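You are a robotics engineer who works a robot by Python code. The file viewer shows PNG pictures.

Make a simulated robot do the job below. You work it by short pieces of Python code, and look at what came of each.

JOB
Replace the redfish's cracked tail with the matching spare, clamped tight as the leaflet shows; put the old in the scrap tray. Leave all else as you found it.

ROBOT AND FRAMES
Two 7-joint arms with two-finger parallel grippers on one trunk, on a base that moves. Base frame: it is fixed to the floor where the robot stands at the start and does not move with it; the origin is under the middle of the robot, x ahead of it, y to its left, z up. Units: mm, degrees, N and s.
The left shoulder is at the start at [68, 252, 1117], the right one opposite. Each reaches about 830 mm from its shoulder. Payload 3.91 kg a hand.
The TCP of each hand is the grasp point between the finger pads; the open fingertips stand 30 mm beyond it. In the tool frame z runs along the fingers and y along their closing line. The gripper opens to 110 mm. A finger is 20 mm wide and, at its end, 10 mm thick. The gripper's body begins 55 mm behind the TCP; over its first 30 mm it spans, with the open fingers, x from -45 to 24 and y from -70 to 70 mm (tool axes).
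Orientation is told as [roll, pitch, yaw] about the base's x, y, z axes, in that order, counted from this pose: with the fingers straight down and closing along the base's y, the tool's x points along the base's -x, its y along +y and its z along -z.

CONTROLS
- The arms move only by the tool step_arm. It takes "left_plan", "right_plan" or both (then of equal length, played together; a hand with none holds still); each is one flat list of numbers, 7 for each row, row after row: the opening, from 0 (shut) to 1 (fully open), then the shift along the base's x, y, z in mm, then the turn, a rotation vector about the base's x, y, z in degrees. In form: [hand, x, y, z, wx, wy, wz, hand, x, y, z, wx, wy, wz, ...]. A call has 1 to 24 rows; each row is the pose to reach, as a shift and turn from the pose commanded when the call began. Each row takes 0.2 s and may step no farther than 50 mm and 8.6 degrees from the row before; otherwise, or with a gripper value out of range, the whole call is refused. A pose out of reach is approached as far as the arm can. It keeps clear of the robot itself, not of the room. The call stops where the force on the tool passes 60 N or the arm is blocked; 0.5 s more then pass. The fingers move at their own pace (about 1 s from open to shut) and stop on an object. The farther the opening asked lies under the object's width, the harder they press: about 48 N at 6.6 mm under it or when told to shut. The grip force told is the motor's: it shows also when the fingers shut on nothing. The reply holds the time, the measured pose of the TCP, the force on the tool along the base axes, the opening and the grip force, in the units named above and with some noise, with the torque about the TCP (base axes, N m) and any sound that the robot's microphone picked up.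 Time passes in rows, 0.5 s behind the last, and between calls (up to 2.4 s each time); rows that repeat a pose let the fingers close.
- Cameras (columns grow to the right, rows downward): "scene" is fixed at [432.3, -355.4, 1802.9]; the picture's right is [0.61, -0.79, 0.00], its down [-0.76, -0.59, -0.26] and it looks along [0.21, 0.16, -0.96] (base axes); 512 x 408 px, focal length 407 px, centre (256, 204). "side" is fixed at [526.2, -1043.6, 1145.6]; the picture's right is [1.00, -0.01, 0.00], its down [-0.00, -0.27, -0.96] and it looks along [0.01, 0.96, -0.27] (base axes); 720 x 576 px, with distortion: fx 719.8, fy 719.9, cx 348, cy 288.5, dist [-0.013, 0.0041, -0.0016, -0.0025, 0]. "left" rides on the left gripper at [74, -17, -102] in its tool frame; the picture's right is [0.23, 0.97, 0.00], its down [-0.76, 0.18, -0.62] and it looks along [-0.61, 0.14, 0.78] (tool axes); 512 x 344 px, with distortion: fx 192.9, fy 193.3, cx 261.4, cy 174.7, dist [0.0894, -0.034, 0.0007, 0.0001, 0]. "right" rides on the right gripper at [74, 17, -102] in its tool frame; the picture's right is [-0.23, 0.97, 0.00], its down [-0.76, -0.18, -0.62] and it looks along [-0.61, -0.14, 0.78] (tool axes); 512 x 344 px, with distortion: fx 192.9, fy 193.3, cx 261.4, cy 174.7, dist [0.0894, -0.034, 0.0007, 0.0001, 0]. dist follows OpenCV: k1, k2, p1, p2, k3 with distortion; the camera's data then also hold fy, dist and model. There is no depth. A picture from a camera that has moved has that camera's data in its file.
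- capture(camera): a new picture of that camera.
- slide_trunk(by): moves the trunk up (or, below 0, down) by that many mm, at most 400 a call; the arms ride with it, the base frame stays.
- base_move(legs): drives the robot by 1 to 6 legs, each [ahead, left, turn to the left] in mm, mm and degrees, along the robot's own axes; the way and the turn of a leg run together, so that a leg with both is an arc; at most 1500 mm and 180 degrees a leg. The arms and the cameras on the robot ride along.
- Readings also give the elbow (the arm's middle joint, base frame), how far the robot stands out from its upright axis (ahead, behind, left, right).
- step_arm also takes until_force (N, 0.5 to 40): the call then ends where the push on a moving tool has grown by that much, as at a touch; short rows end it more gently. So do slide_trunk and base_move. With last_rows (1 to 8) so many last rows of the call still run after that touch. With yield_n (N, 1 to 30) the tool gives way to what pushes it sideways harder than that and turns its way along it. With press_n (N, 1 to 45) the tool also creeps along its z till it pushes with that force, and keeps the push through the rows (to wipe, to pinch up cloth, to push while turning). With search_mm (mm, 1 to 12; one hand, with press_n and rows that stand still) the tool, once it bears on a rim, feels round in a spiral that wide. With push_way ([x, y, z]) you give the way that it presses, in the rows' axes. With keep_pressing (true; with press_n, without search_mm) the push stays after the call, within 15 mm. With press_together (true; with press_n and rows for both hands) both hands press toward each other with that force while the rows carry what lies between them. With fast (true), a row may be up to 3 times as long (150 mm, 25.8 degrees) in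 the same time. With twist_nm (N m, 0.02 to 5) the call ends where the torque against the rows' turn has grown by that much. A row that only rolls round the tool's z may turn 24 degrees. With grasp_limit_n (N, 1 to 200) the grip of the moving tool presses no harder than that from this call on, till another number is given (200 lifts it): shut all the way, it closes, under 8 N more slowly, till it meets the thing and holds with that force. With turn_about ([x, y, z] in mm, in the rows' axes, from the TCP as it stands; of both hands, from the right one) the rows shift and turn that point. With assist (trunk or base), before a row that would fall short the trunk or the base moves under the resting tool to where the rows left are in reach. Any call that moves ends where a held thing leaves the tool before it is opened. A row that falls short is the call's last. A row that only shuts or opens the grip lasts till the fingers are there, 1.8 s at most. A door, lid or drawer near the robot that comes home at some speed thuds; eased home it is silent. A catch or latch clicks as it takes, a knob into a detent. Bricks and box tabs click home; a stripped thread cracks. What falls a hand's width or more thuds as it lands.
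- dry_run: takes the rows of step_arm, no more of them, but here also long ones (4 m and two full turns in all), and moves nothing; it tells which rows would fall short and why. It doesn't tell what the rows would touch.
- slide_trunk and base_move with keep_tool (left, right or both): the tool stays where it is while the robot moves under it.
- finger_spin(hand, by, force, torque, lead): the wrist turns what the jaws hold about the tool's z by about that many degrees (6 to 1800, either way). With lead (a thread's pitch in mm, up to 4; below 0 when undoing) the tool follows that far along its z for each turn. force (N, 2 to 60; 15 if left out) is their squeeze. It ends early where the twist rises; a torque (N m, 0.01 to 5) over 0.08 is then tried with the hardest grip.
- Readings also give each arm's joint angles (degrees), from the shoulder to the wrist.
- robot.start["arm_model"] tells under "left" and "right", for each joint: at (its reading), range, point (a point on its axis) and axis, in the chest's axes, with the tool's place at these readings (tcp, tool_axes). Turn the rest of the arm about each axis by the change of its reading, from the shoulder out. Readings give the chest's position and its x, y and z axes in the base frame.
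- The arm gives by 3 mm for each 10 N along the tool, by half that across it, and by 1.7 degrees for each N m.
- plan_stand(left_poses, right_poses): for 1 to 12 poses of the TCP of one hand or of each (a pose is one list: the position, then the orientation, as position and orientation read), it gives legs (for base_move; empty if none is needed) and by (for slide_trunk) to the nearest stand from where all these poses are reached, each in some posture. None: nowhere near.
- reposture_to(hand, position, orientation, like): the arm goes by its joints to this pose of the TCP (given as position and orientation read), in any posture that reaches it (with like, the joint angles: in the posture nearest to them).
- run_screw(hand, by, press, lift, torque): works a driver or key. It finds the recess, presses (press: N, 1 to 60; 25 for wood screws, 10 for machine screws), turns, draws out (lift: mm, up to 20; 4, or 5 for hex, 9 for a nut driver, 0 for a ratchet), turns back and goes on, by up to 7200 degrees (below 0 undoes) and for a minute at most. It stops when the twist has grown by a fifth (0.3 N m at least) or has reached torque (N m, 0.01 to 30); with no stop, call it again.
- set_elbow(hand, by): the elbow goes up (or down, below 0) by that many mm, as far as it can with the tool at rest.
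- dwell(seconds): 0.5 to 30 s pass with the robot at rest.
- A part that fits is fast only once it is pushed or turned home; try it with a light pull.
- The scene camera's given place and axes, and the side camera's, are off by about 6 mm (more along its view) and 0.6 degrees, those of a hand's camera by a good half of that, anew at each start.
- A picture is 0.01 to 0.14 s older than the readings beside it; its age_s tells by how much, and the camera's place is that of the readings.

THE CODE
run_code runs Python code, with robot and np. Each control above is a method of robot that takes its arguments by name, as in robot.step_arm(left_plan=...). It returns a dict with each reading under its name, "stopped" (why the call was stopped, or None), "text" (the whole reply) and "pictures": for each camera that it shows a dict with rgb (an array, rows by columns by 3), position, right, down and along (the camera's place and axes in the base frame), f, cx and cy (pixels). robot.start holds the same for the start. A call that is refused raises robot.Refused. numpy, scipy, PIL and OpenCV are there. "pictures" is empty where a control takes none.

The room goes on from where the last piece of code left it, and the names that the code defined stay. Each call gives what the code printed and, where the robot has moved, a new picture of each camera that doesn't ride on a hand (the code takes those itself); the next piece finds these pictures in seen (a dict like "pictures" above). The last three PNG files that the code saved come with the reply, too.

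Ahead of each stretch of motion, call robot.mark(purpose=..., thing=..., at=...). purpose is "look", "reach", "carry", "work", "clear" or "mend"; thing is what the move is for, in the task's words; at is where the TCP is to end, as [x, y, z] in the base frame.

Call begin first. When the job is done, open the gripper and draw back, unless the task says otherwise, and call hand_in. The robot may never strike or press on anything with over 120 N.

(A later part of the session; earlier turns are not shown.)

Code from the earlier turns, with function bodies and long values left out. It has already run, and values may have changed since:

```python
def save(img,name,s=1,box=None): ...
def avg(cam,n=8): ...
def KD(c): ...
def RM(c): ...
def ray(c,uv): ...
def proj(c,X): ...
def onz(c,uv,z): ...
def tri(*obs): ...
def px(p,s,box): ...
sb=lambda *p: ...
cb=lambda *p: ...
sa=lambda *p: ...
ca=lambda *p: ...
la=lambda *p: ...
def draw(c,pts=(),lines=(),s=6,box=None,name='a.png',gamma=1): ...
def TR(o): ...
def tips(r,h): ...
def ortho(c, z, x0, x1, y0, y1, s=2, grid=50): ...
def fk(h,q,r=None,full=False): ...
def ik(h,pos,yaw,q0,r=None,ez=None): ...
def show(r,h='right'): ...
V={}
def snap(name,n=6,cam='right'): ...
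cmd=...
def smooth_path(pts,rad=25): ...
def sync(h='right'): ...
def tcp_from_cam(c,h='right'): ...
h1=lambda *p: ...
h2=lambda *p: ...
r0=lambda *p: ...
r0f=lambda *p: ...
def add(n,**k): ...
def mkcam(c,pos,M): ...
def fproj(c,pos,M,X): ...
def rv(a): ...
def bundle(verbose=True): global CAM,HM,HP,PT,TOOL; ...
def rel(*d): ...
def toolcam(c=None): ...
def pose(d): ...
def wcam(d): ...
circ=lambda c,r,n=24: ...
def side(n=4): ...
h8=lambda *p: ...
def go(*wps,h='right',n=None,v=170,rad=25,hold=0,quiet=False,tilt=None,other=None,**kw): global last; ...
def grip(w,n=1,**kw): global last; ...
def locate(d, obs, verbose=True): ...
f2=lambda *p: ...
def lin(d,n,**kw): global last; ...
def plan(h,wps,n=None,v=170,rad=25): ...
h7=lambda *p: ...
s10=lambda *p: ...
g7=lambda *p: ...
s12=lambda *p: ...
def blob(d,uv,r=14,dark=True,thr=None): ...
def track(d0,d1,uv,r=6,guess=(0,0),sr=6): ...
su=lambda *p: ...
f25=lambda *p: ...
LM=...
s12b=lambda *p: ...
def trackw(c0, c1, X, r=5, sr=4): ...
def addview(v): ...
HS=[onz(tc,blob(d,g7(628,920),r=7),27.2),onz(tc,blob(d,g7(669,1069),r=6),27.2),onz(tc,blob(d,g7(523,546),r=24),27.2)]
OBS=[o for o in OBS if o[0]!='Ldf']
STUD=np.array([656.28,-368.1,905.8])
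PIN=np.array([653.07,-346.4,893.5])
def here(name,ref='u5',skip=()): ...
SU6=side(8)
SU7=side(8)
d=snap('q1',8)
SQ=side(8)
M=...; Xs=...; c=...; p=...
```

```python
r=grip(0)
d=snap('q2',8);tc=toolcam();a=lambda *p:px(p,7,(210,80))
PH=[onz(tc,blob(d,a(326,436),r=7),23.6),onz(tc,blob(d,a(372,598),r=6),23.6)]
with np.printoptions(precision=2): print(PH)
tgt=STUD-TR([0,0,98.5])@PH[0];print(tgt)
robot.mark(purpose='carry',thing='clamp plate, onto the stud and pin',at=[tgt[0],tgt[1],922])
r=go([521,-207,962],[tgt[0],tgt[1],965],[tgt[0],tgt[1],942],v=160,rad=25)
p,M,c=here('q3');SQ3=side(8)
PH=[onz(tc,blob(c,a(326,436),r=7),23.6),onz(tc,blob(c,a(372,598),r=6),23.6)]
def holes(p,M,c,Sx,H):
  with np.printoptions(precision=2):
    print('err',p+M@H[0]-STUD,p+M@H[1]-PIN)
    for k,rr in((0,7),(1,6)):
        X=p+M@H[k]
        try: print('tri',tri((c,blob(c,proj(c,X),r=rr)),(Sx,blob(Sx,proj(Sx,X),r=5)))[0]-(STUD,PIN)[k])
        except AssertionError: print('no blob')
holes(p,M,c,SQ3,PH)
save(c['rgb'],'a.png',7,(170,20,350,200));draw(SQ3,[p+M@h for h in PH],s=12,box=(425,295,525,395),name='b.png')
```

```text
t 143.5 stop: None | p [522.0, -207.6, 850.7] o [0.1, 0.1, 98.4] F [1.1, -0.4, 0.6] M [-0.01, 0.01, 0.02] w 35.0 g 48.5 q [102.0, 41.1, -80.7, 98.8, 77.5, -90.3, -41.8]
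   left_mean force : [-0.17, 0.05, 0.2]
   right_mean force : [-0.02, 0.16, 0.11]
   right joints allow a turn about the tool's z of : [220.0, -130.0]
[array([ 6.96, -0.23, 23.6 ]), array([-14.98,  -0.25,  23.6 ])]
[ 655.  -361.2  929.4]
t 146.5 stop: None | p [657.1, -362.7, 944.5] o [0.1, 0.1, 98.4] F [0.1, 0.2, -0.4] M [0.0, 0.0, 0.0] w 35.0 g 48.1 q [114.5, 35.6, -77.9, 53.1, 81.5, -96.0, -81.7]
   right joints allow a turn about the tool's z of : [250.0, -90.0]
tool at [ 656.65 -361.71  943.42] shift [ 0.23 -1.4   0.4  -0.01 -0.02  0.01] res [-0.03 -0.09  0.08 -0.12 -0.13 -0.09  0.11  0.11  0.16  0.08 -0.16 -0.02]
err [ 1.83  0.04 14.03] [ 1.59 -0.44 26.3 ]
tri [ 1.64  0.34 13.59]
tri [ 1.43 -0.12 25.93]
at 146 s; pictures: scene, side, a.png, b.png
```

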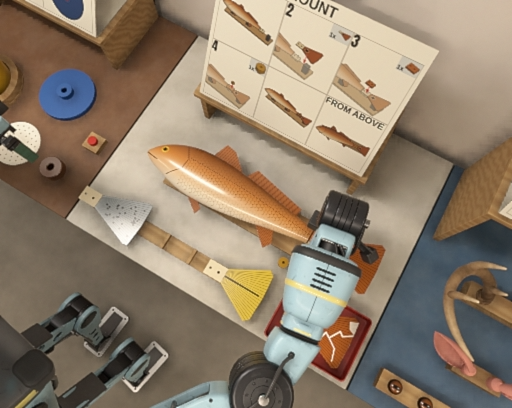

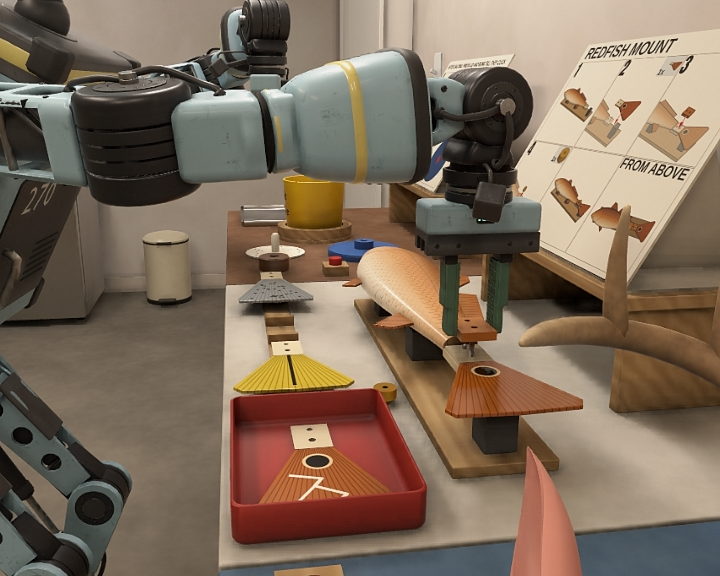

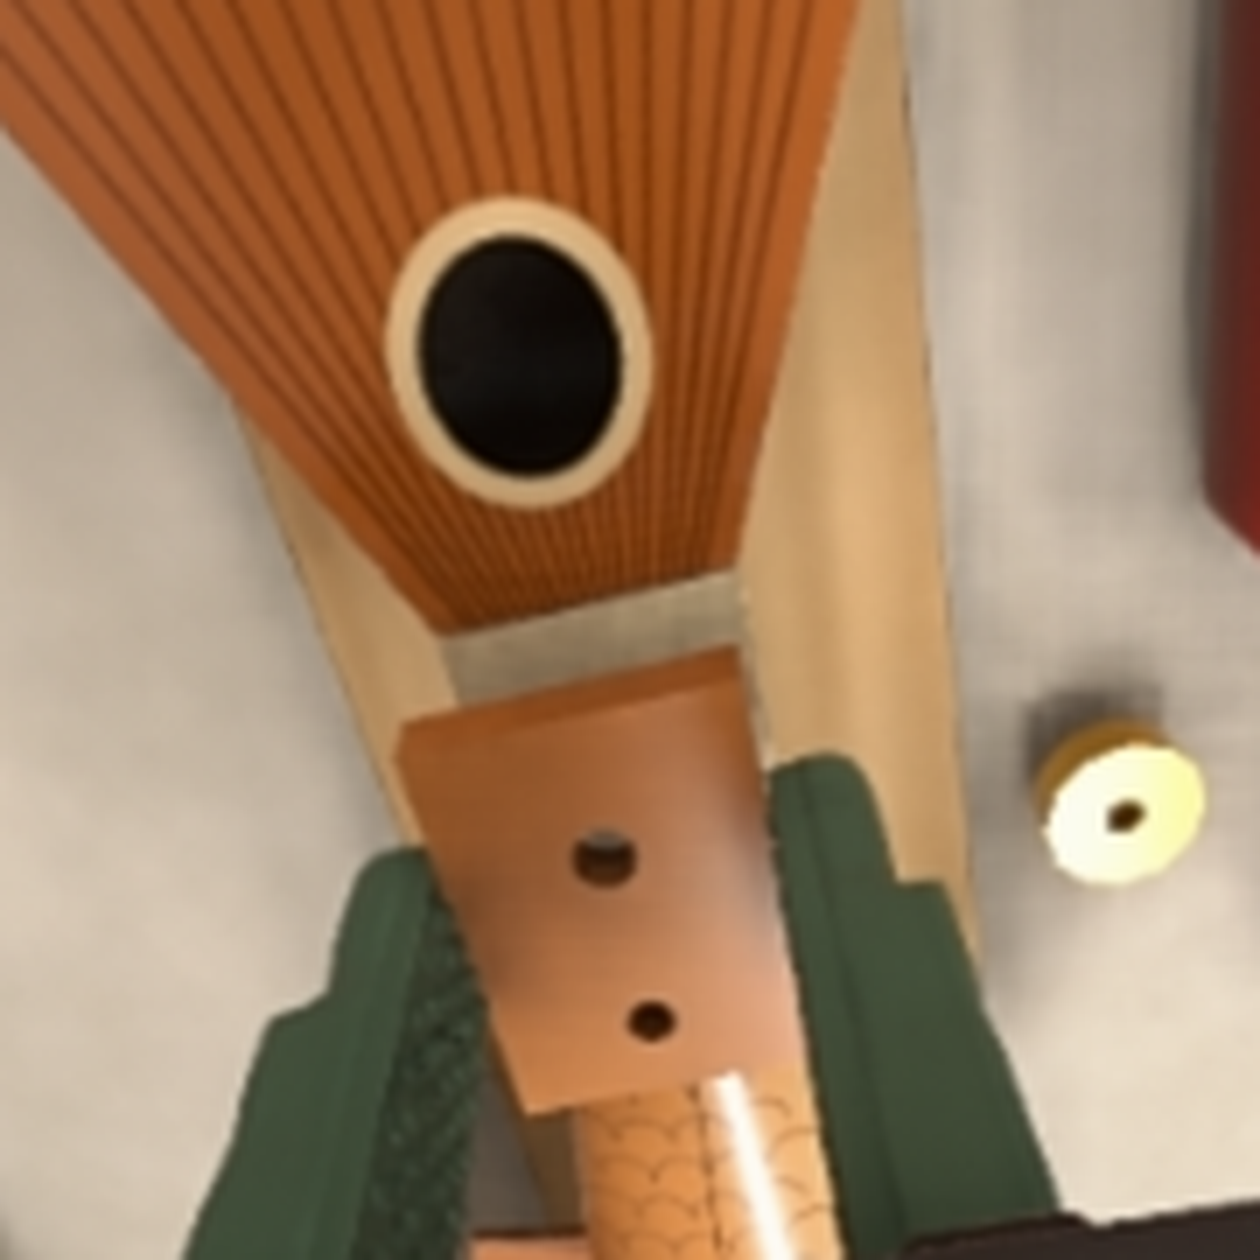

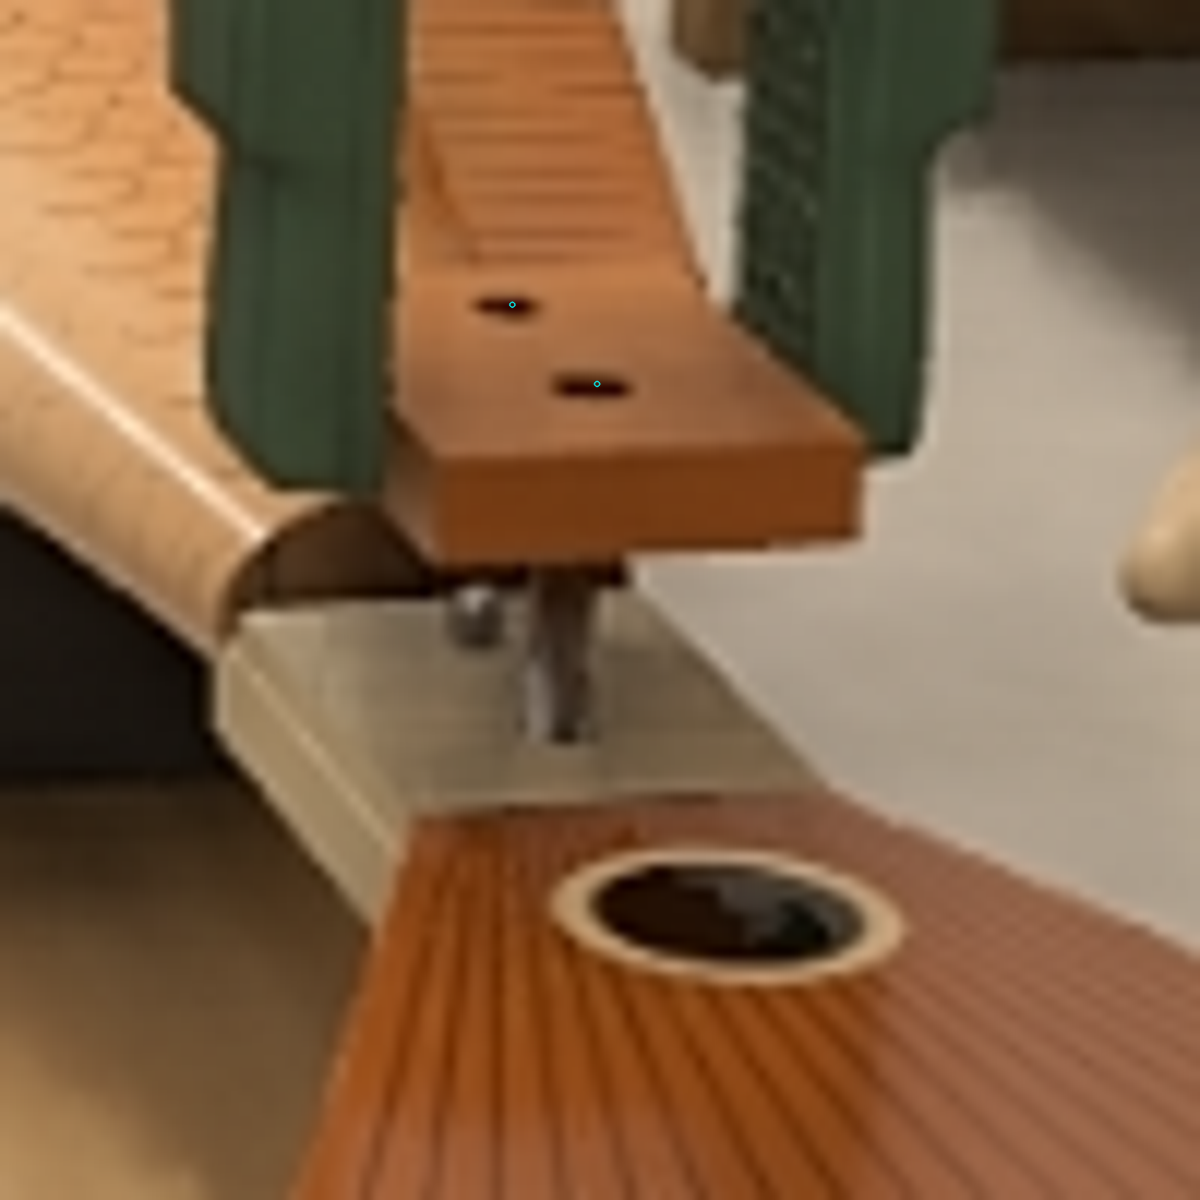

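```python
cmd['right']['p']=p.copy()
r=go(rel(-1.7,0,-3),n=2)
p,M,c=here('q4');SQ4=side(8);holes(p,M,c,SQ4,PH)
e=((p+M@PH[0]-STUD)+(p+M@PH[1]-PIN))/2
cmd['right']['p']=p.copy()
if np.linalg.norm(e[:2])<.5:
    r=lin((0,0,-22),12,until_force=3.5)
    p,M,c=here('q5');SQ5=side(8)
    with np.printoptions(precision=2): print('err',p+M@PH[0]-STUD,'top z',(p+M@PH[0])[2])
    save(c['rgb'],'a.png',7,(170,20,350,200));save(SQ5['rgb'],'b.png',12,(425,310,525,410))
```

```text
t 147.1 stop: None | p [654.9, -361.7, 940.6] o [0.1, 0.1, 98.4] F [-0.4, 0.2, -0.1] M [0.01, 0.02, 0.02] w 35.0 g 47.6 q [114.0, 36.1, -77.8, 54.1, 81.4, -95.7, -81.2]
   right joints allow a turn about the tool's z of : [250.0, -90.0]
tool at [ 654.6  -361.57  939.76] shift [-0.2   0.85 -0.68  0.03 -0.01  0.04] res [-0.04  0.02  0.08 -0.06 -0.11 -0.11  0.14  0.38  0.03  0.02 -0.04 -0.14]
err [-0.24  0.16 10.37] [-0.45 -0.31 22.64]
tri [-0.63 -0.65 11.04]
tri [-0.64 -0.8  23.39]
t 149.3 stop: stopped in row 8 (right hand): the force on the tool changed by as much as was asked; the commanded pose now lies on the row's line, as far along as the tool got | p [655.5, -362.0, 928.1] o [0.1, 0.1, 98.4] F [1.0, 0.0, -0.4] M [0.0, -0.02, 0.0] w 35.0 g 47.5 q [112.7, 36.1, -77.7, 54.4, 81.0, -94.7, -81.1]
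   right joints allow a turn about the tool's z of : [250.0, -90.0]
   stopped in row 8 (right hand) : the force on the tool changed by as much as was asked; the commanded pose now lies on the row's line, as far along as the tool got
tool at [ 654.16 -361.08  926.51] shift [-0.08  0.32  0.18  0.05  0.02 -0.02] res [ 0.03 -0.05  0.04  0.06 -0.07  0.   -0.06  0.55  0.15  0.1  -0.08 -0.4 ]
err [-0.67  0.69 -2.88] top z 902.916155240489
at 149 s; pictures: scene, side, a.png, b.png
```

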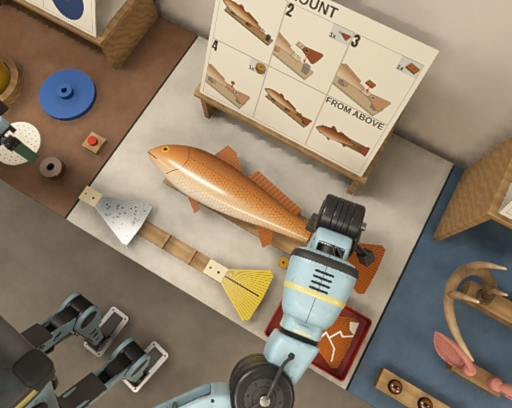

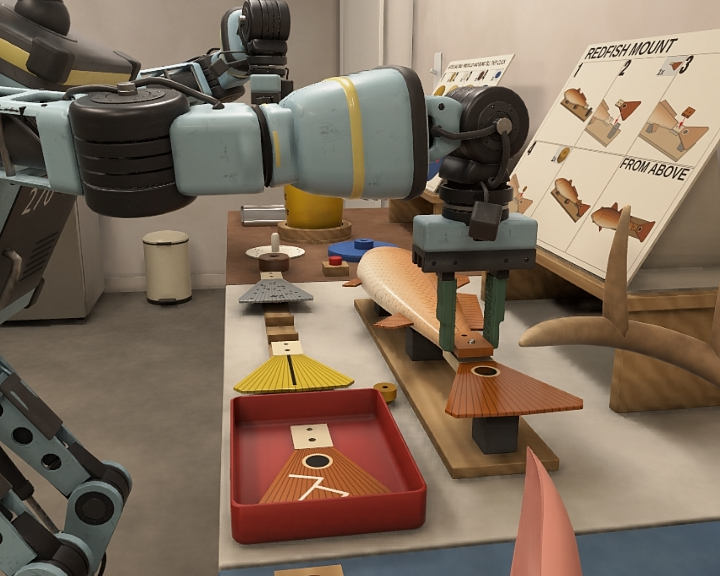

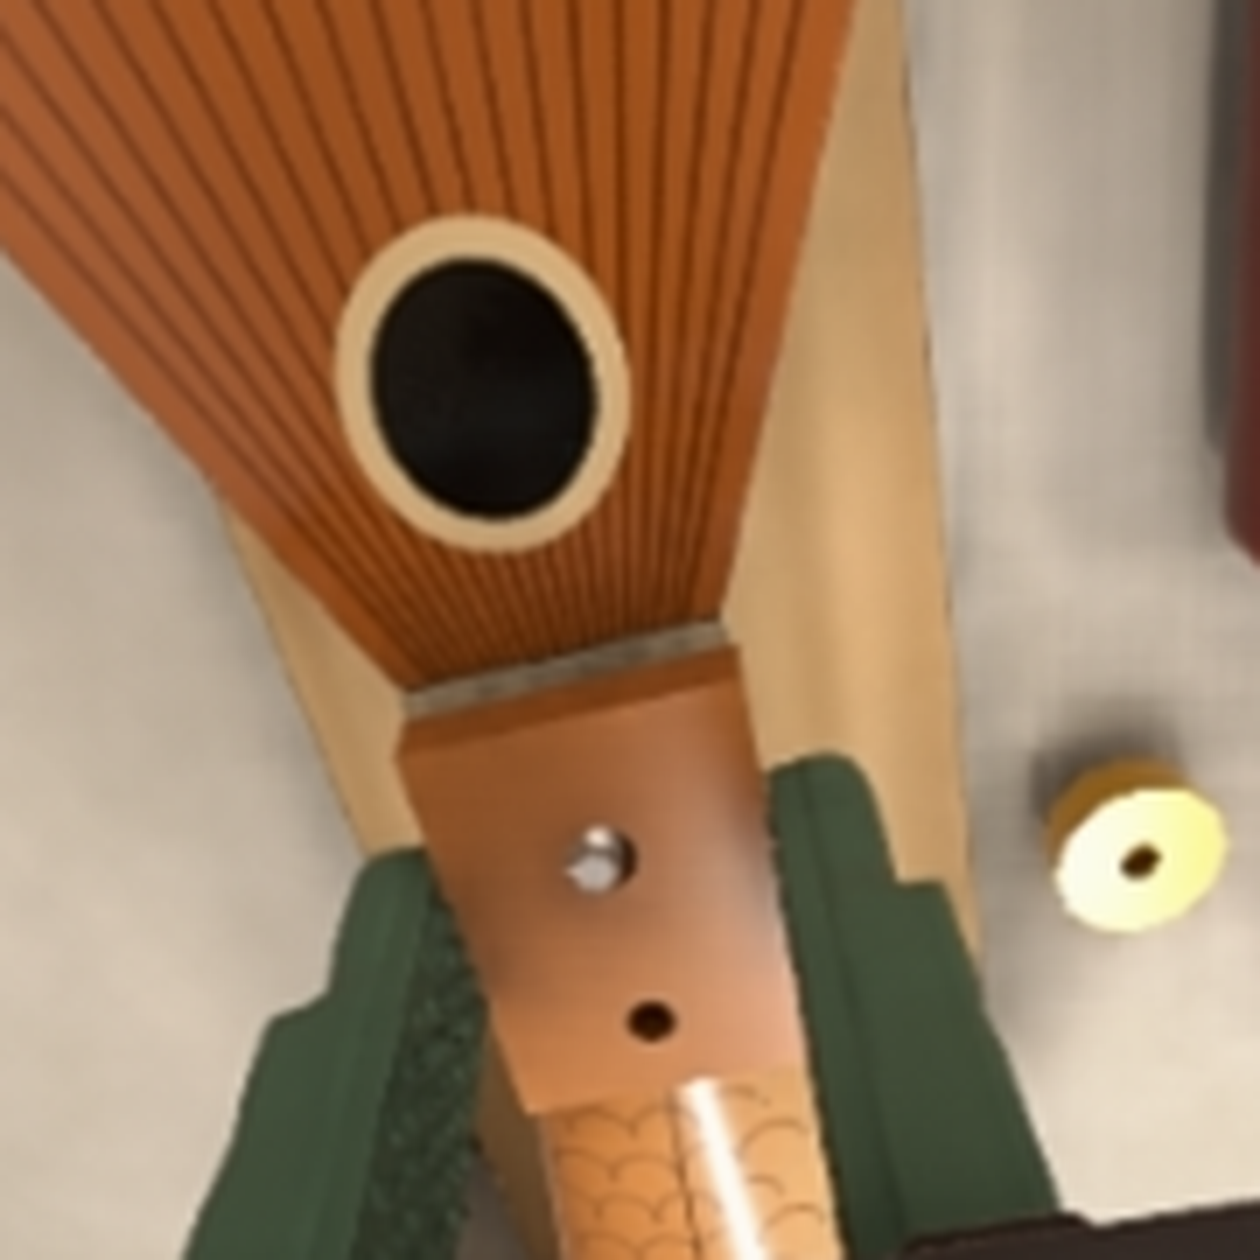

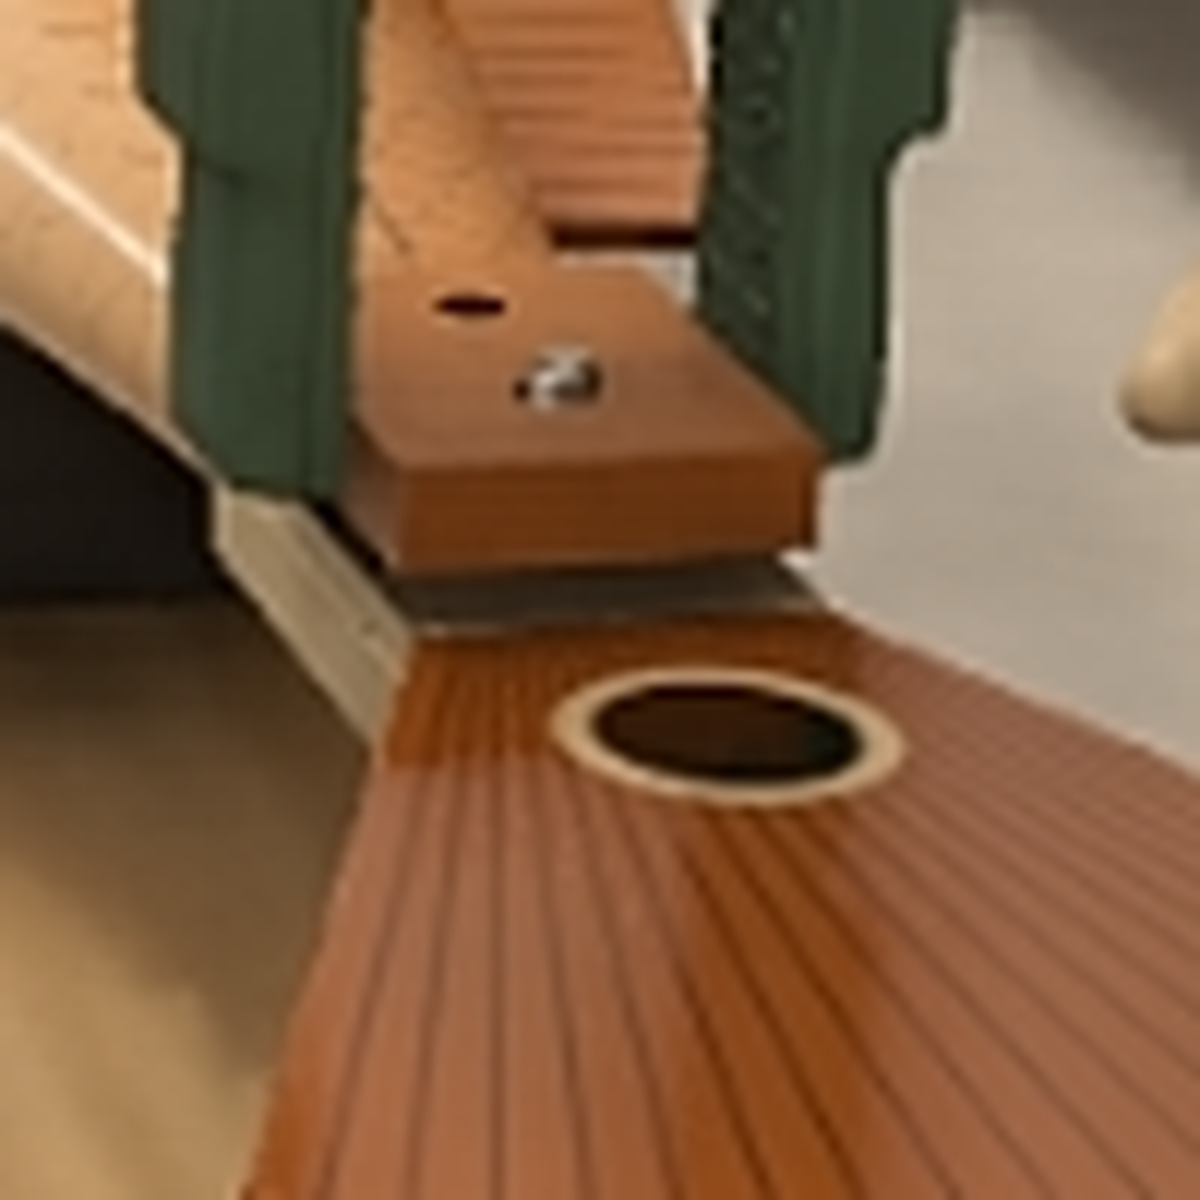

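```python
rows=[0,.8,-.3,0,0,0,0]
for k in range(1,6): rows+=[0,.8,-.3,-1.7*k,0,0,0]
r=robot.step_arm(right_plan=rows,until_force=5);last=r;show(r)
p,M,c=here('q6');SQ6=side(8)
with np.printoptions(precision=2): print('err',p+M@PH[0]-STUD,p+M@PH[1]-PIN,'top z',(p+M@PH[0])[2])
save(c['rgb'],'a.png',7,(170,20,350,200));save(SQ6['rgb'],'b.png',12,(425,310,525,410))
```

```text
t 151.4 stop: stopped in row 6 (right hand): the force on the tool changed by as much as was asked; the commanded pose now lies on the row's line, as far along as the tool got | p [655.2, -362.5, 922.8] o [0.1, 0.1, 98.4] F [1.0, 0.2, 0.4] M [0.01, -0.01, 0.02] w 35.0 g 47.6 q [112.2, 36.1, -77.6, 54.2, 80.7, -94.2, -81.2]
   right joints allow a turn about the tool's z of : [250.0, -90.0]
   stopped in row 6 (right hand) : the force on the tool changed by as much as was asked; the commanded pose now lies on the row's line, as far along as the tool got
tool at [ 654.4  -361.43  921.71] shift [ 0.11 -0.08 -0.96  0.01 -0.    0.01] res [-0.03 -0.02  0.07  0.   -0.03 -0.11 -0.22  0.41  0.06  0.09  0.07 -0.29]
err [-0.41  0.34 -7.69] [-0.63 -0.14  4.6 ] top z 898.1145114194209
at 151 s; pictures: scene, side, a.png, b.png
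```

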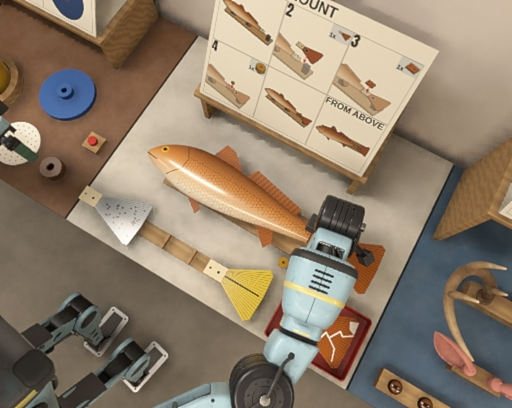

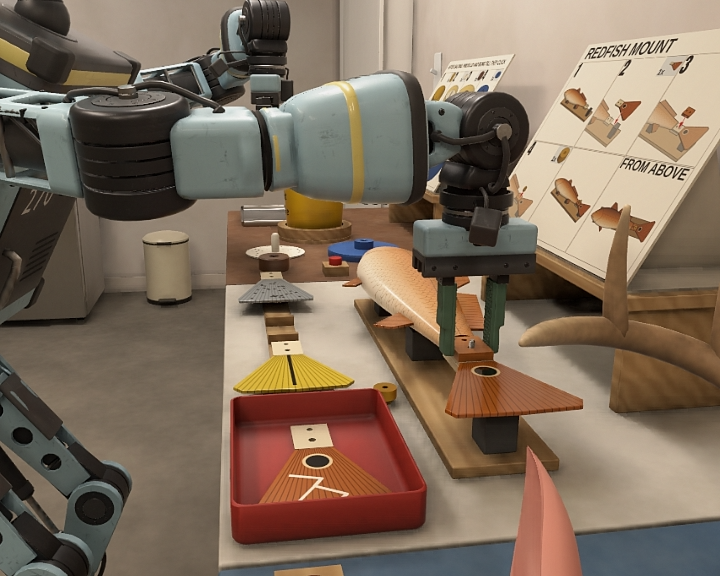

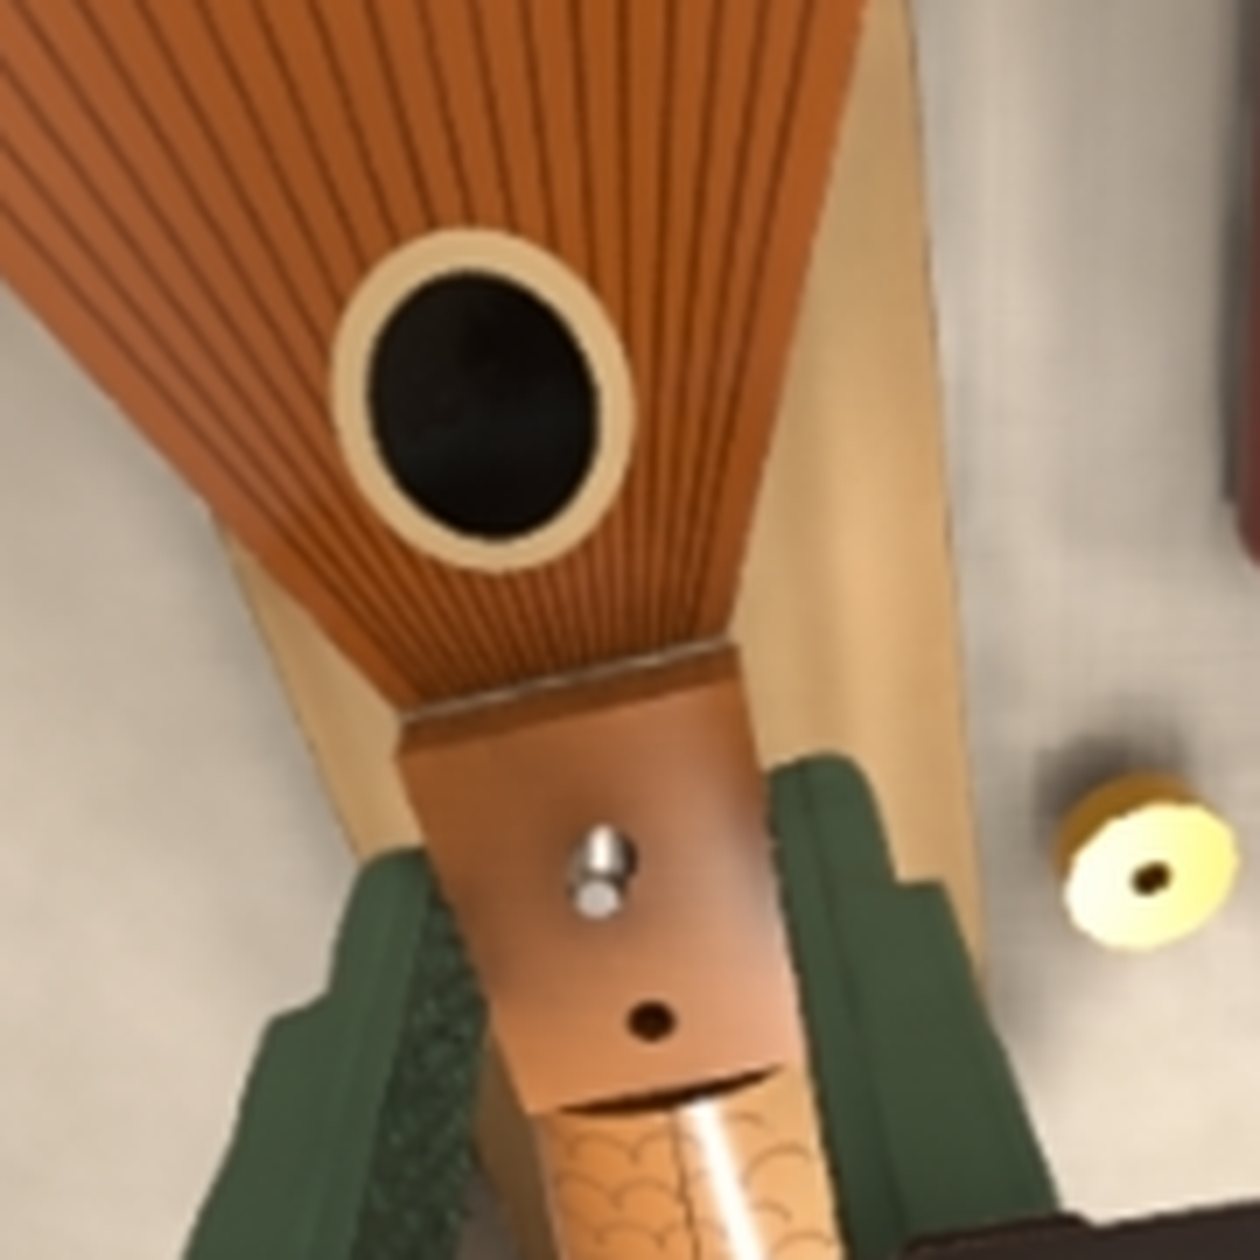

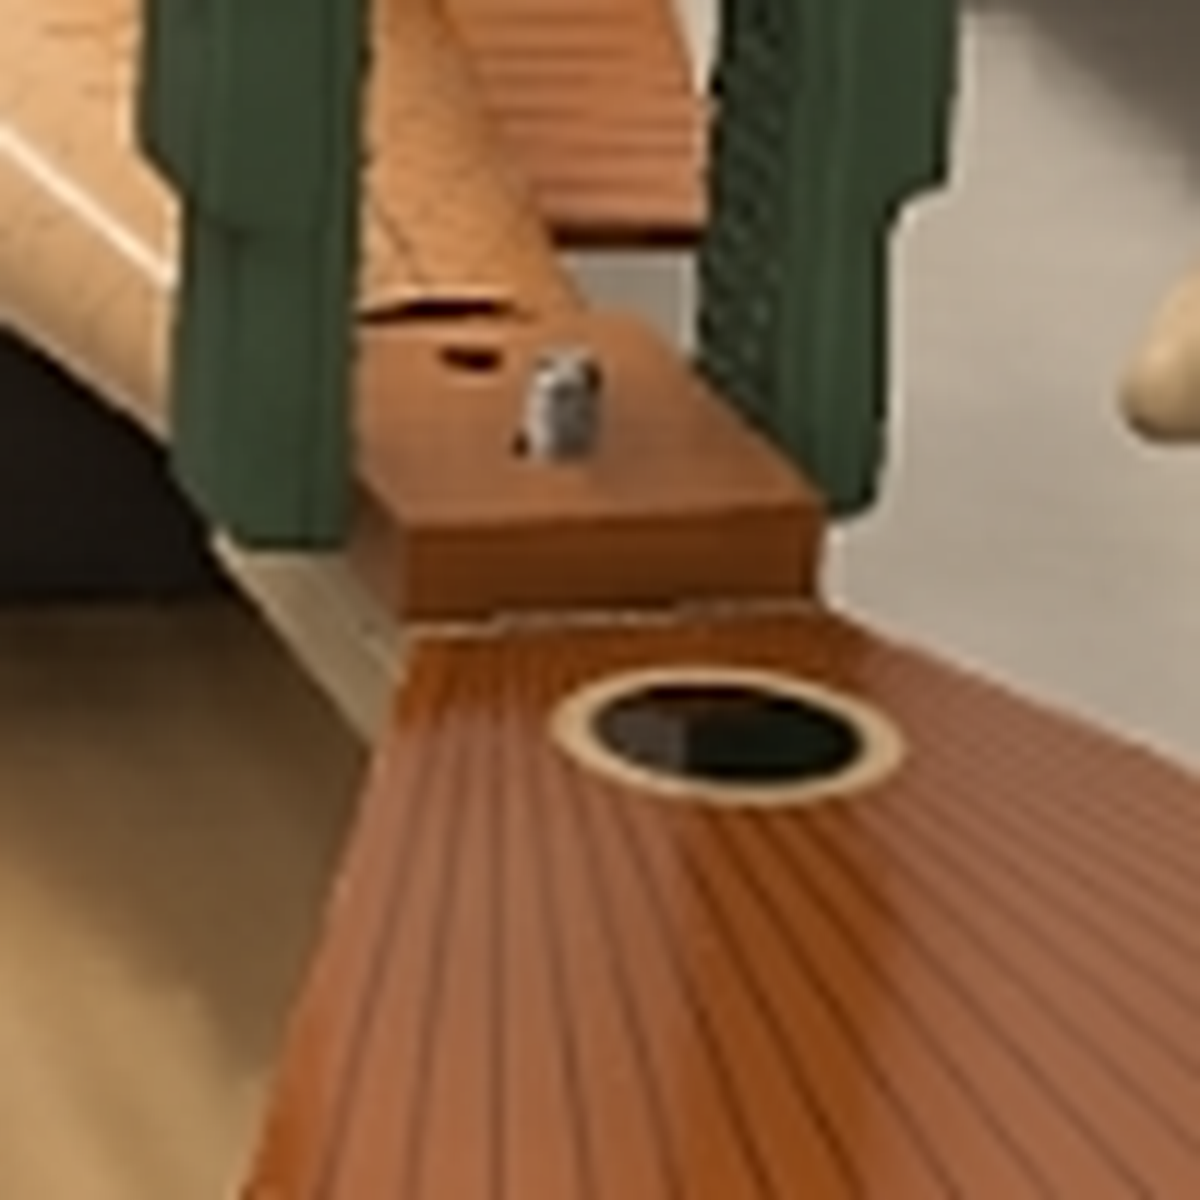

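```python
cmd['right']['p']=p+[.3,0,0]
robot.mark(purpose='clear',thing='clamp plate',at=[655,-361,955])
r=grip(44)
N=PT['nutT']
robot.mark(purpose='reach',thing='thumb nut',at=[N[0],N[1],851.5])
r=go([654.7,-361.4,958,98.5,44],[N[0],N[1],960,188.5,35],[N[0],N[1],858],v=190,rad=25)
d=snap('m1',8);print(pose(d)[0]);SM1=side(8)
tc=toolcam();pp,MM=pose(d)
draw(wcam(d),[N],[circ(N,12.9)],s=8,box=(190,90,340,210),name='a.png')
w=last['right_gripper_width']/2
draw(SM1,[pp+MM@np.array([x,y,30]) for x in(-10,10) for y in (w,w+10)],s=8,box=(360,320,510,430),name='b.png')
```

```text
t 151.9 stop: None | p [653.3, -363.2, 923.3] o [0.1, 0.1, 98.4] F [0.1, -0.3, 0.8] M [0.0, -0.01, 0.0] w 44.0 g 0.1 q [112.2, 36.3, -77.5, 54.5, 80.7, -94.2, -81.1]
   left_mean force : [-0.07, -0.06, -0.54]
   right_mean force : [0.35, 0.0, -0.15]
   right joints allow a turn about the tool's z of : [250.0, -90.0]
t 156.3 stop: None | p [572.6, -323.3, 857.7] o [0.1, 0.1, -171.5] F [-0.3, 0.5, -0.7] M [-0.02, 0.03, 0.0] w 35.0 g 0.1 q [104.0, 47.7, -79.9, 84.3, 80.4, -88.5, -152.6]
   right joints allow a turn about the tool's z of : [330.0, -20.0]
[ 572.3 -321.7  857.2]
at 156 s; pictures: scene, side, a.png, b.png
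```

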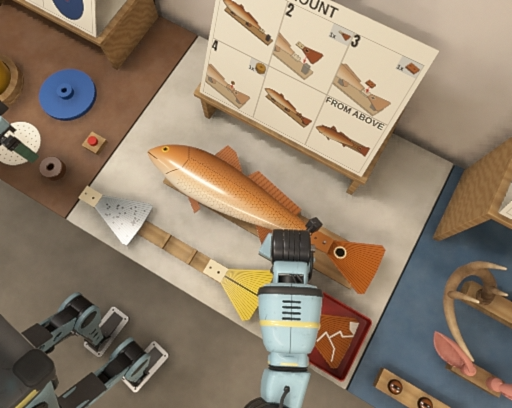

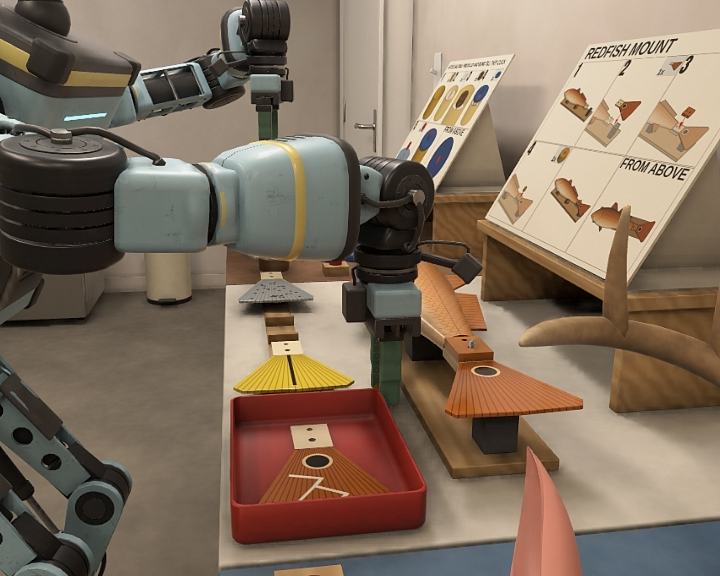

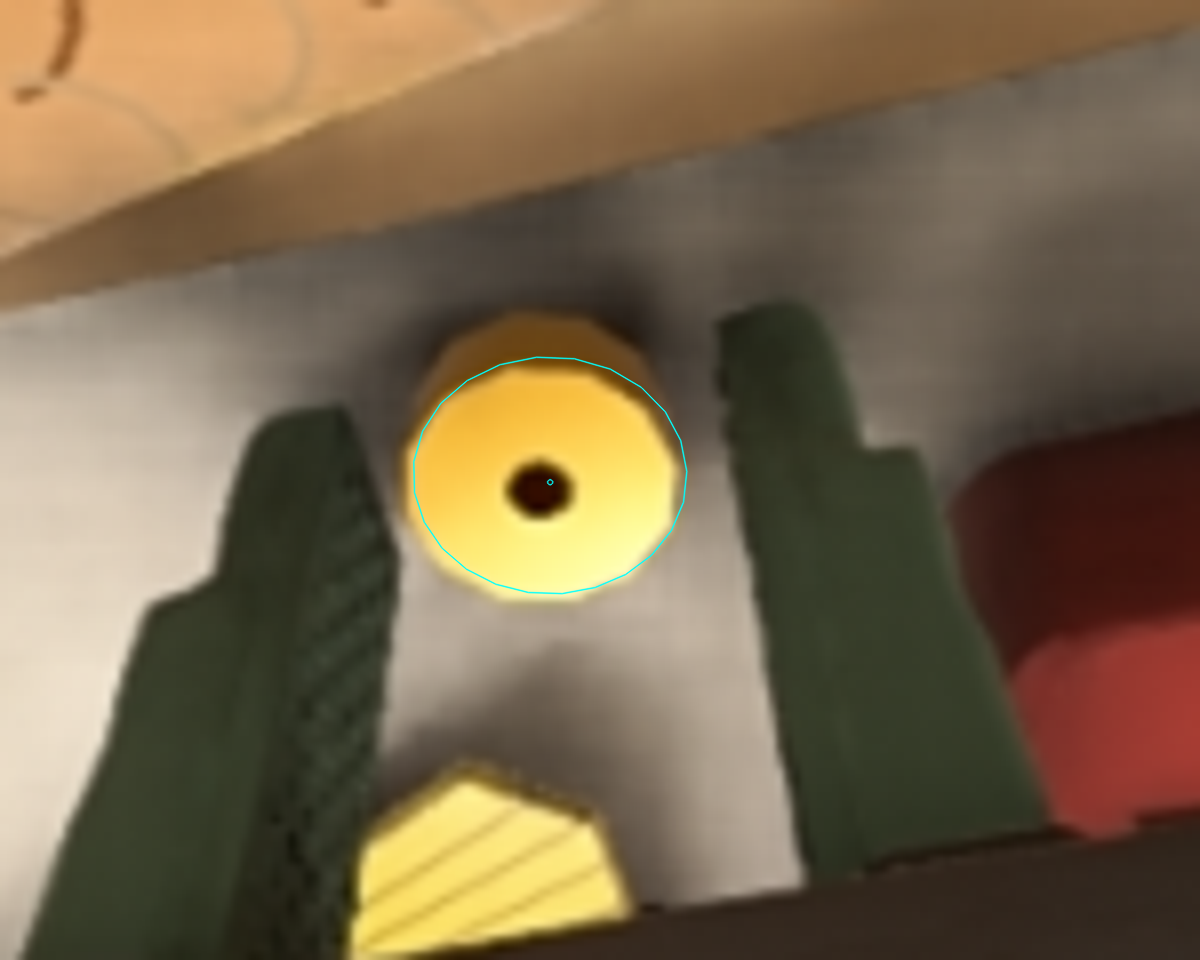

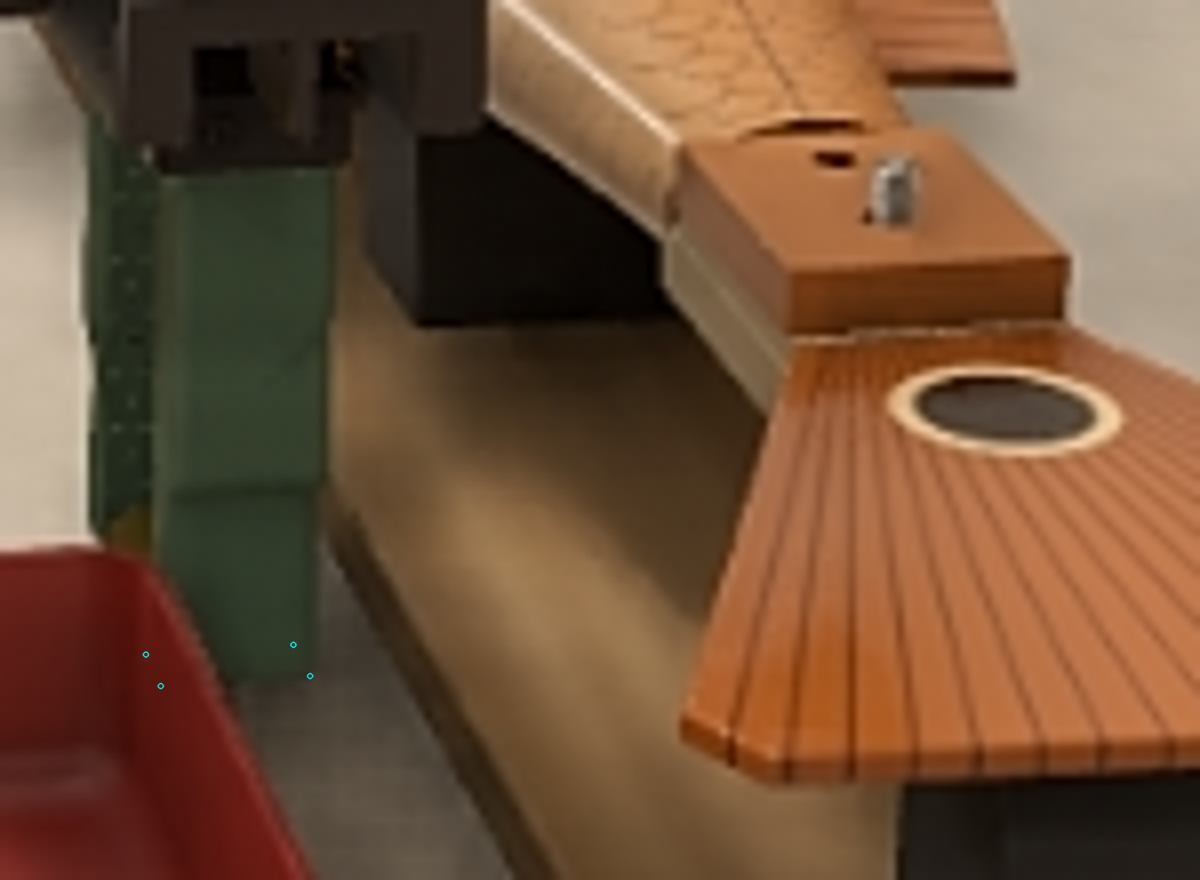

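```python
u=blob(d,h8(539,490),r=8)
p,M,c=locate(d,[('nutT',u)])
print(M.T@(N-p))
cmd['right']['p']=p.copy()
r=go([N[0],N[1],851.5],n=2)
d=snap('m2',8);u=blob(d,h8(550,527),r=8);p,M,c=locate(d,[('nutT',u)]);print(M.T@(N-p))
r=grip(0)
d=snap('m3',8);u=blob(d,h8(550,527),r=8);print(onz(tc,u,(M.T@(N-p))[2]))
draw(toolcam(d),[(0,0,16)],[circ((0,0,16),12.9)],s=8,box=(190,90,340,210),name='a.png')
```

```text
tool at [ 572.8  -322.66  856.82] shift [ 0.48 -0.97 -0.36 -0.   -0.   -0.  ] res [ 0.09 -0.06]
[ 1.  -0.8 21.3]
t 157.0 stop: None | p [574.1, -321.8, 853.5] o [0.1, 0.1, -171.5] F [0.1, -0.4, -0.3] M [-0.01, -0.01, -0.03] w 35.0 g 0.2 q [103.6, 47.4, -80.0, 83.9, 80.1, -87.9, -152.7]
   right joints allow a turn about the tool's z of : [330.0, -20.0]
tool at [ 573.86 -321.94  852.35] shift [-0.01  1.01  0.07  0.    0.   -0.  ] res [-0.09  0.01]
[-0.2 -0.3 16.8]
t 157.6 stop: None | p [574.1, -321.8, 853.4] o [0.1, 0.1, -171.5] F [0.0, -0.1, -0.1] M [0.02, -0.01, -0.01] w 24.7 g 48.2 q [103.5, 47.4, -80.0, 83.9, 80.1, -87.9, -152.7]
   left_mean force : [-0.04, 0.05, -0.08]
   right_mean force : [0.02, -0.36, -0.4]
   right joints allow a turn about the tool's z of : [330.0, -20.0]
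[-0.7 -0.2 16.8]
at 158 s; pictures: scene, side, a.png
```

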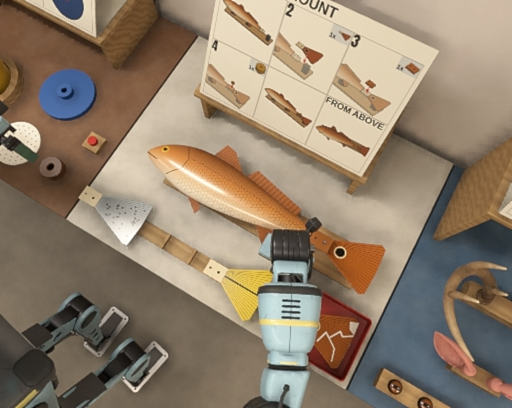

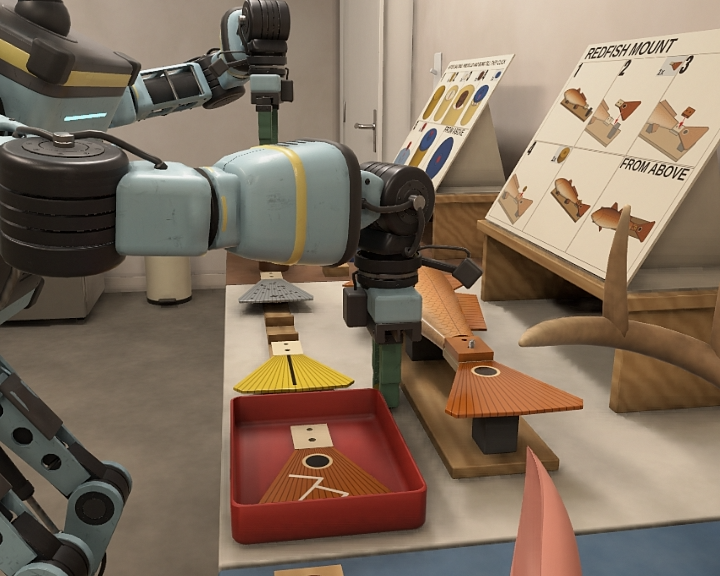

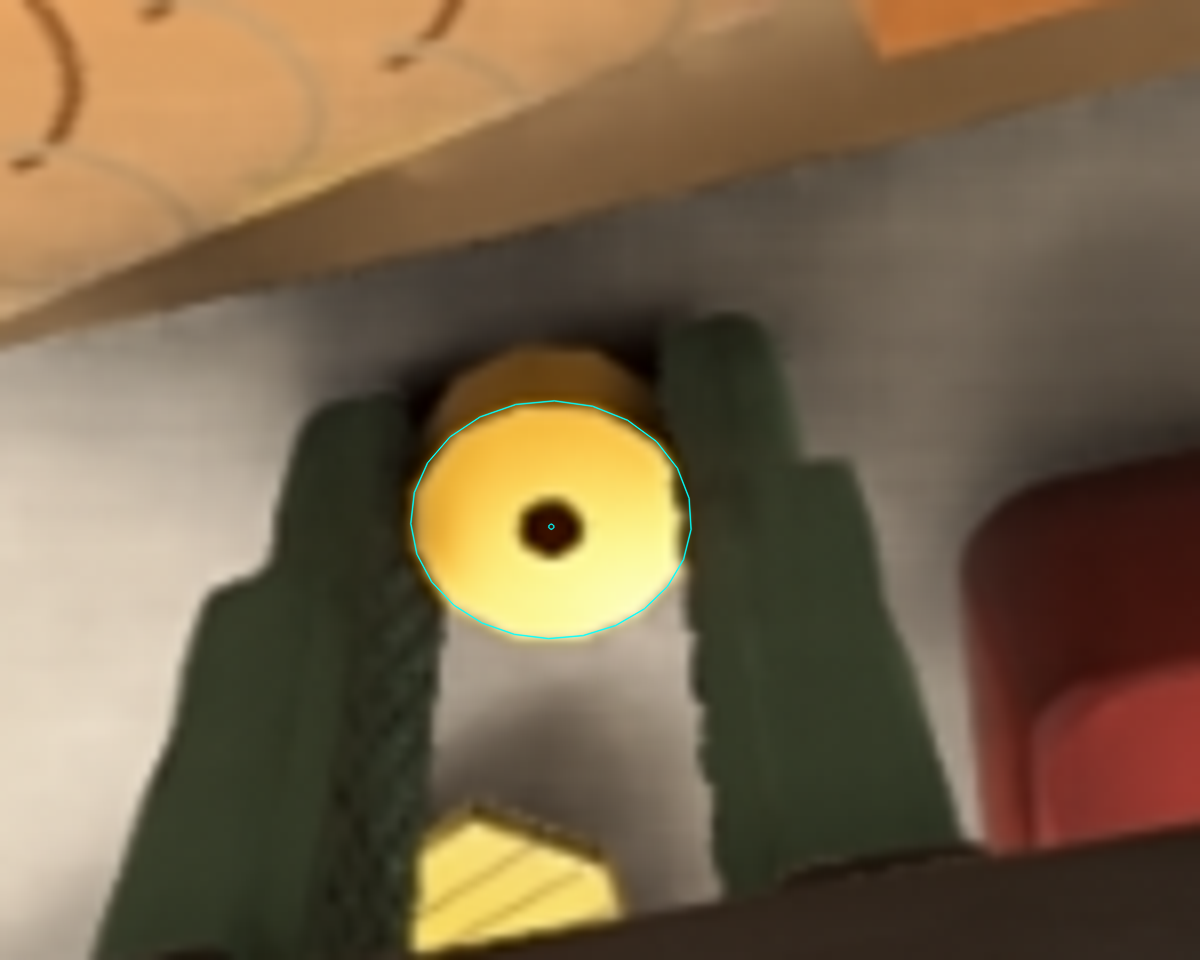

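```python
cmd['right']['p']=np.array([573.8,-321.9,852.0])
NH=np.array([-.6,-.2,16.6]);tgt=STUD-TR([0,0,98.5])@NH;print(tgt)
robot.mark(purpose='carry',thing='thumb nut, onto the stud',at=[tgt[0],tgt[1],937])
r=go([573.8,-321.9,962,188.5],[tgt[0],tgt[1],964,98.5],[tgt[0],tgt[1],945],v=190,rad=25)
p,M,c=here('m4',skip=('nutT',));SM4=side(8)
def nutpos(p,M,c,Sx):
    X=p+M@NH
    Y,e=tri((c,blob(c,proj(c,X),r=8)),(Sx,blob(Sx,proj(Sx,X),r=4)))
    with np.printoptions(precision=2): print('model',X-STUD,'tri',Y-STUD,e,'in tool',M.T@(Y-p))
    return Y
save(c['rgb'],'a.png',7,(170,20,350,200));draw(SM4,[p+M@NH,STUD],s=12,box=(425,285,525,385),name='b.png',gamma=.7)
Y=nutpos(p,M,c,SM4)
```

```text
[ 656.2 -368.7  922.4]
t 162.0 stop: None | p [654.9, -368.8, 946.5] o [0.0, -0.1, 98.7] F [-0.4, 0.7, -0.7] M [-0.01, 0.04, 0.02] w 24.7 g 48.2 q [113.7, 35.8, -75.2, 52.7, 79.7, -97.3, -82.8]
   right joints allow a turn about the tool's z of : [250.0, -90.0]
tool at [ 655.58 -367.86  945.53] shift [ 0.02 -0.94  1.08 -0.   -0.01  0.02] res [-0.01  0.01  0.05 -0.11  0.06  0.09  0.04 -0.03 -0.11  0.04]
model [-0.59  0.87 23.13] tri [-0.66  0.73 23.2 ] [0.15 0.15] in tool [-0.47 -0.11 16.54]
at 162 s; pictures: scene, side, a.png, b.png
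```

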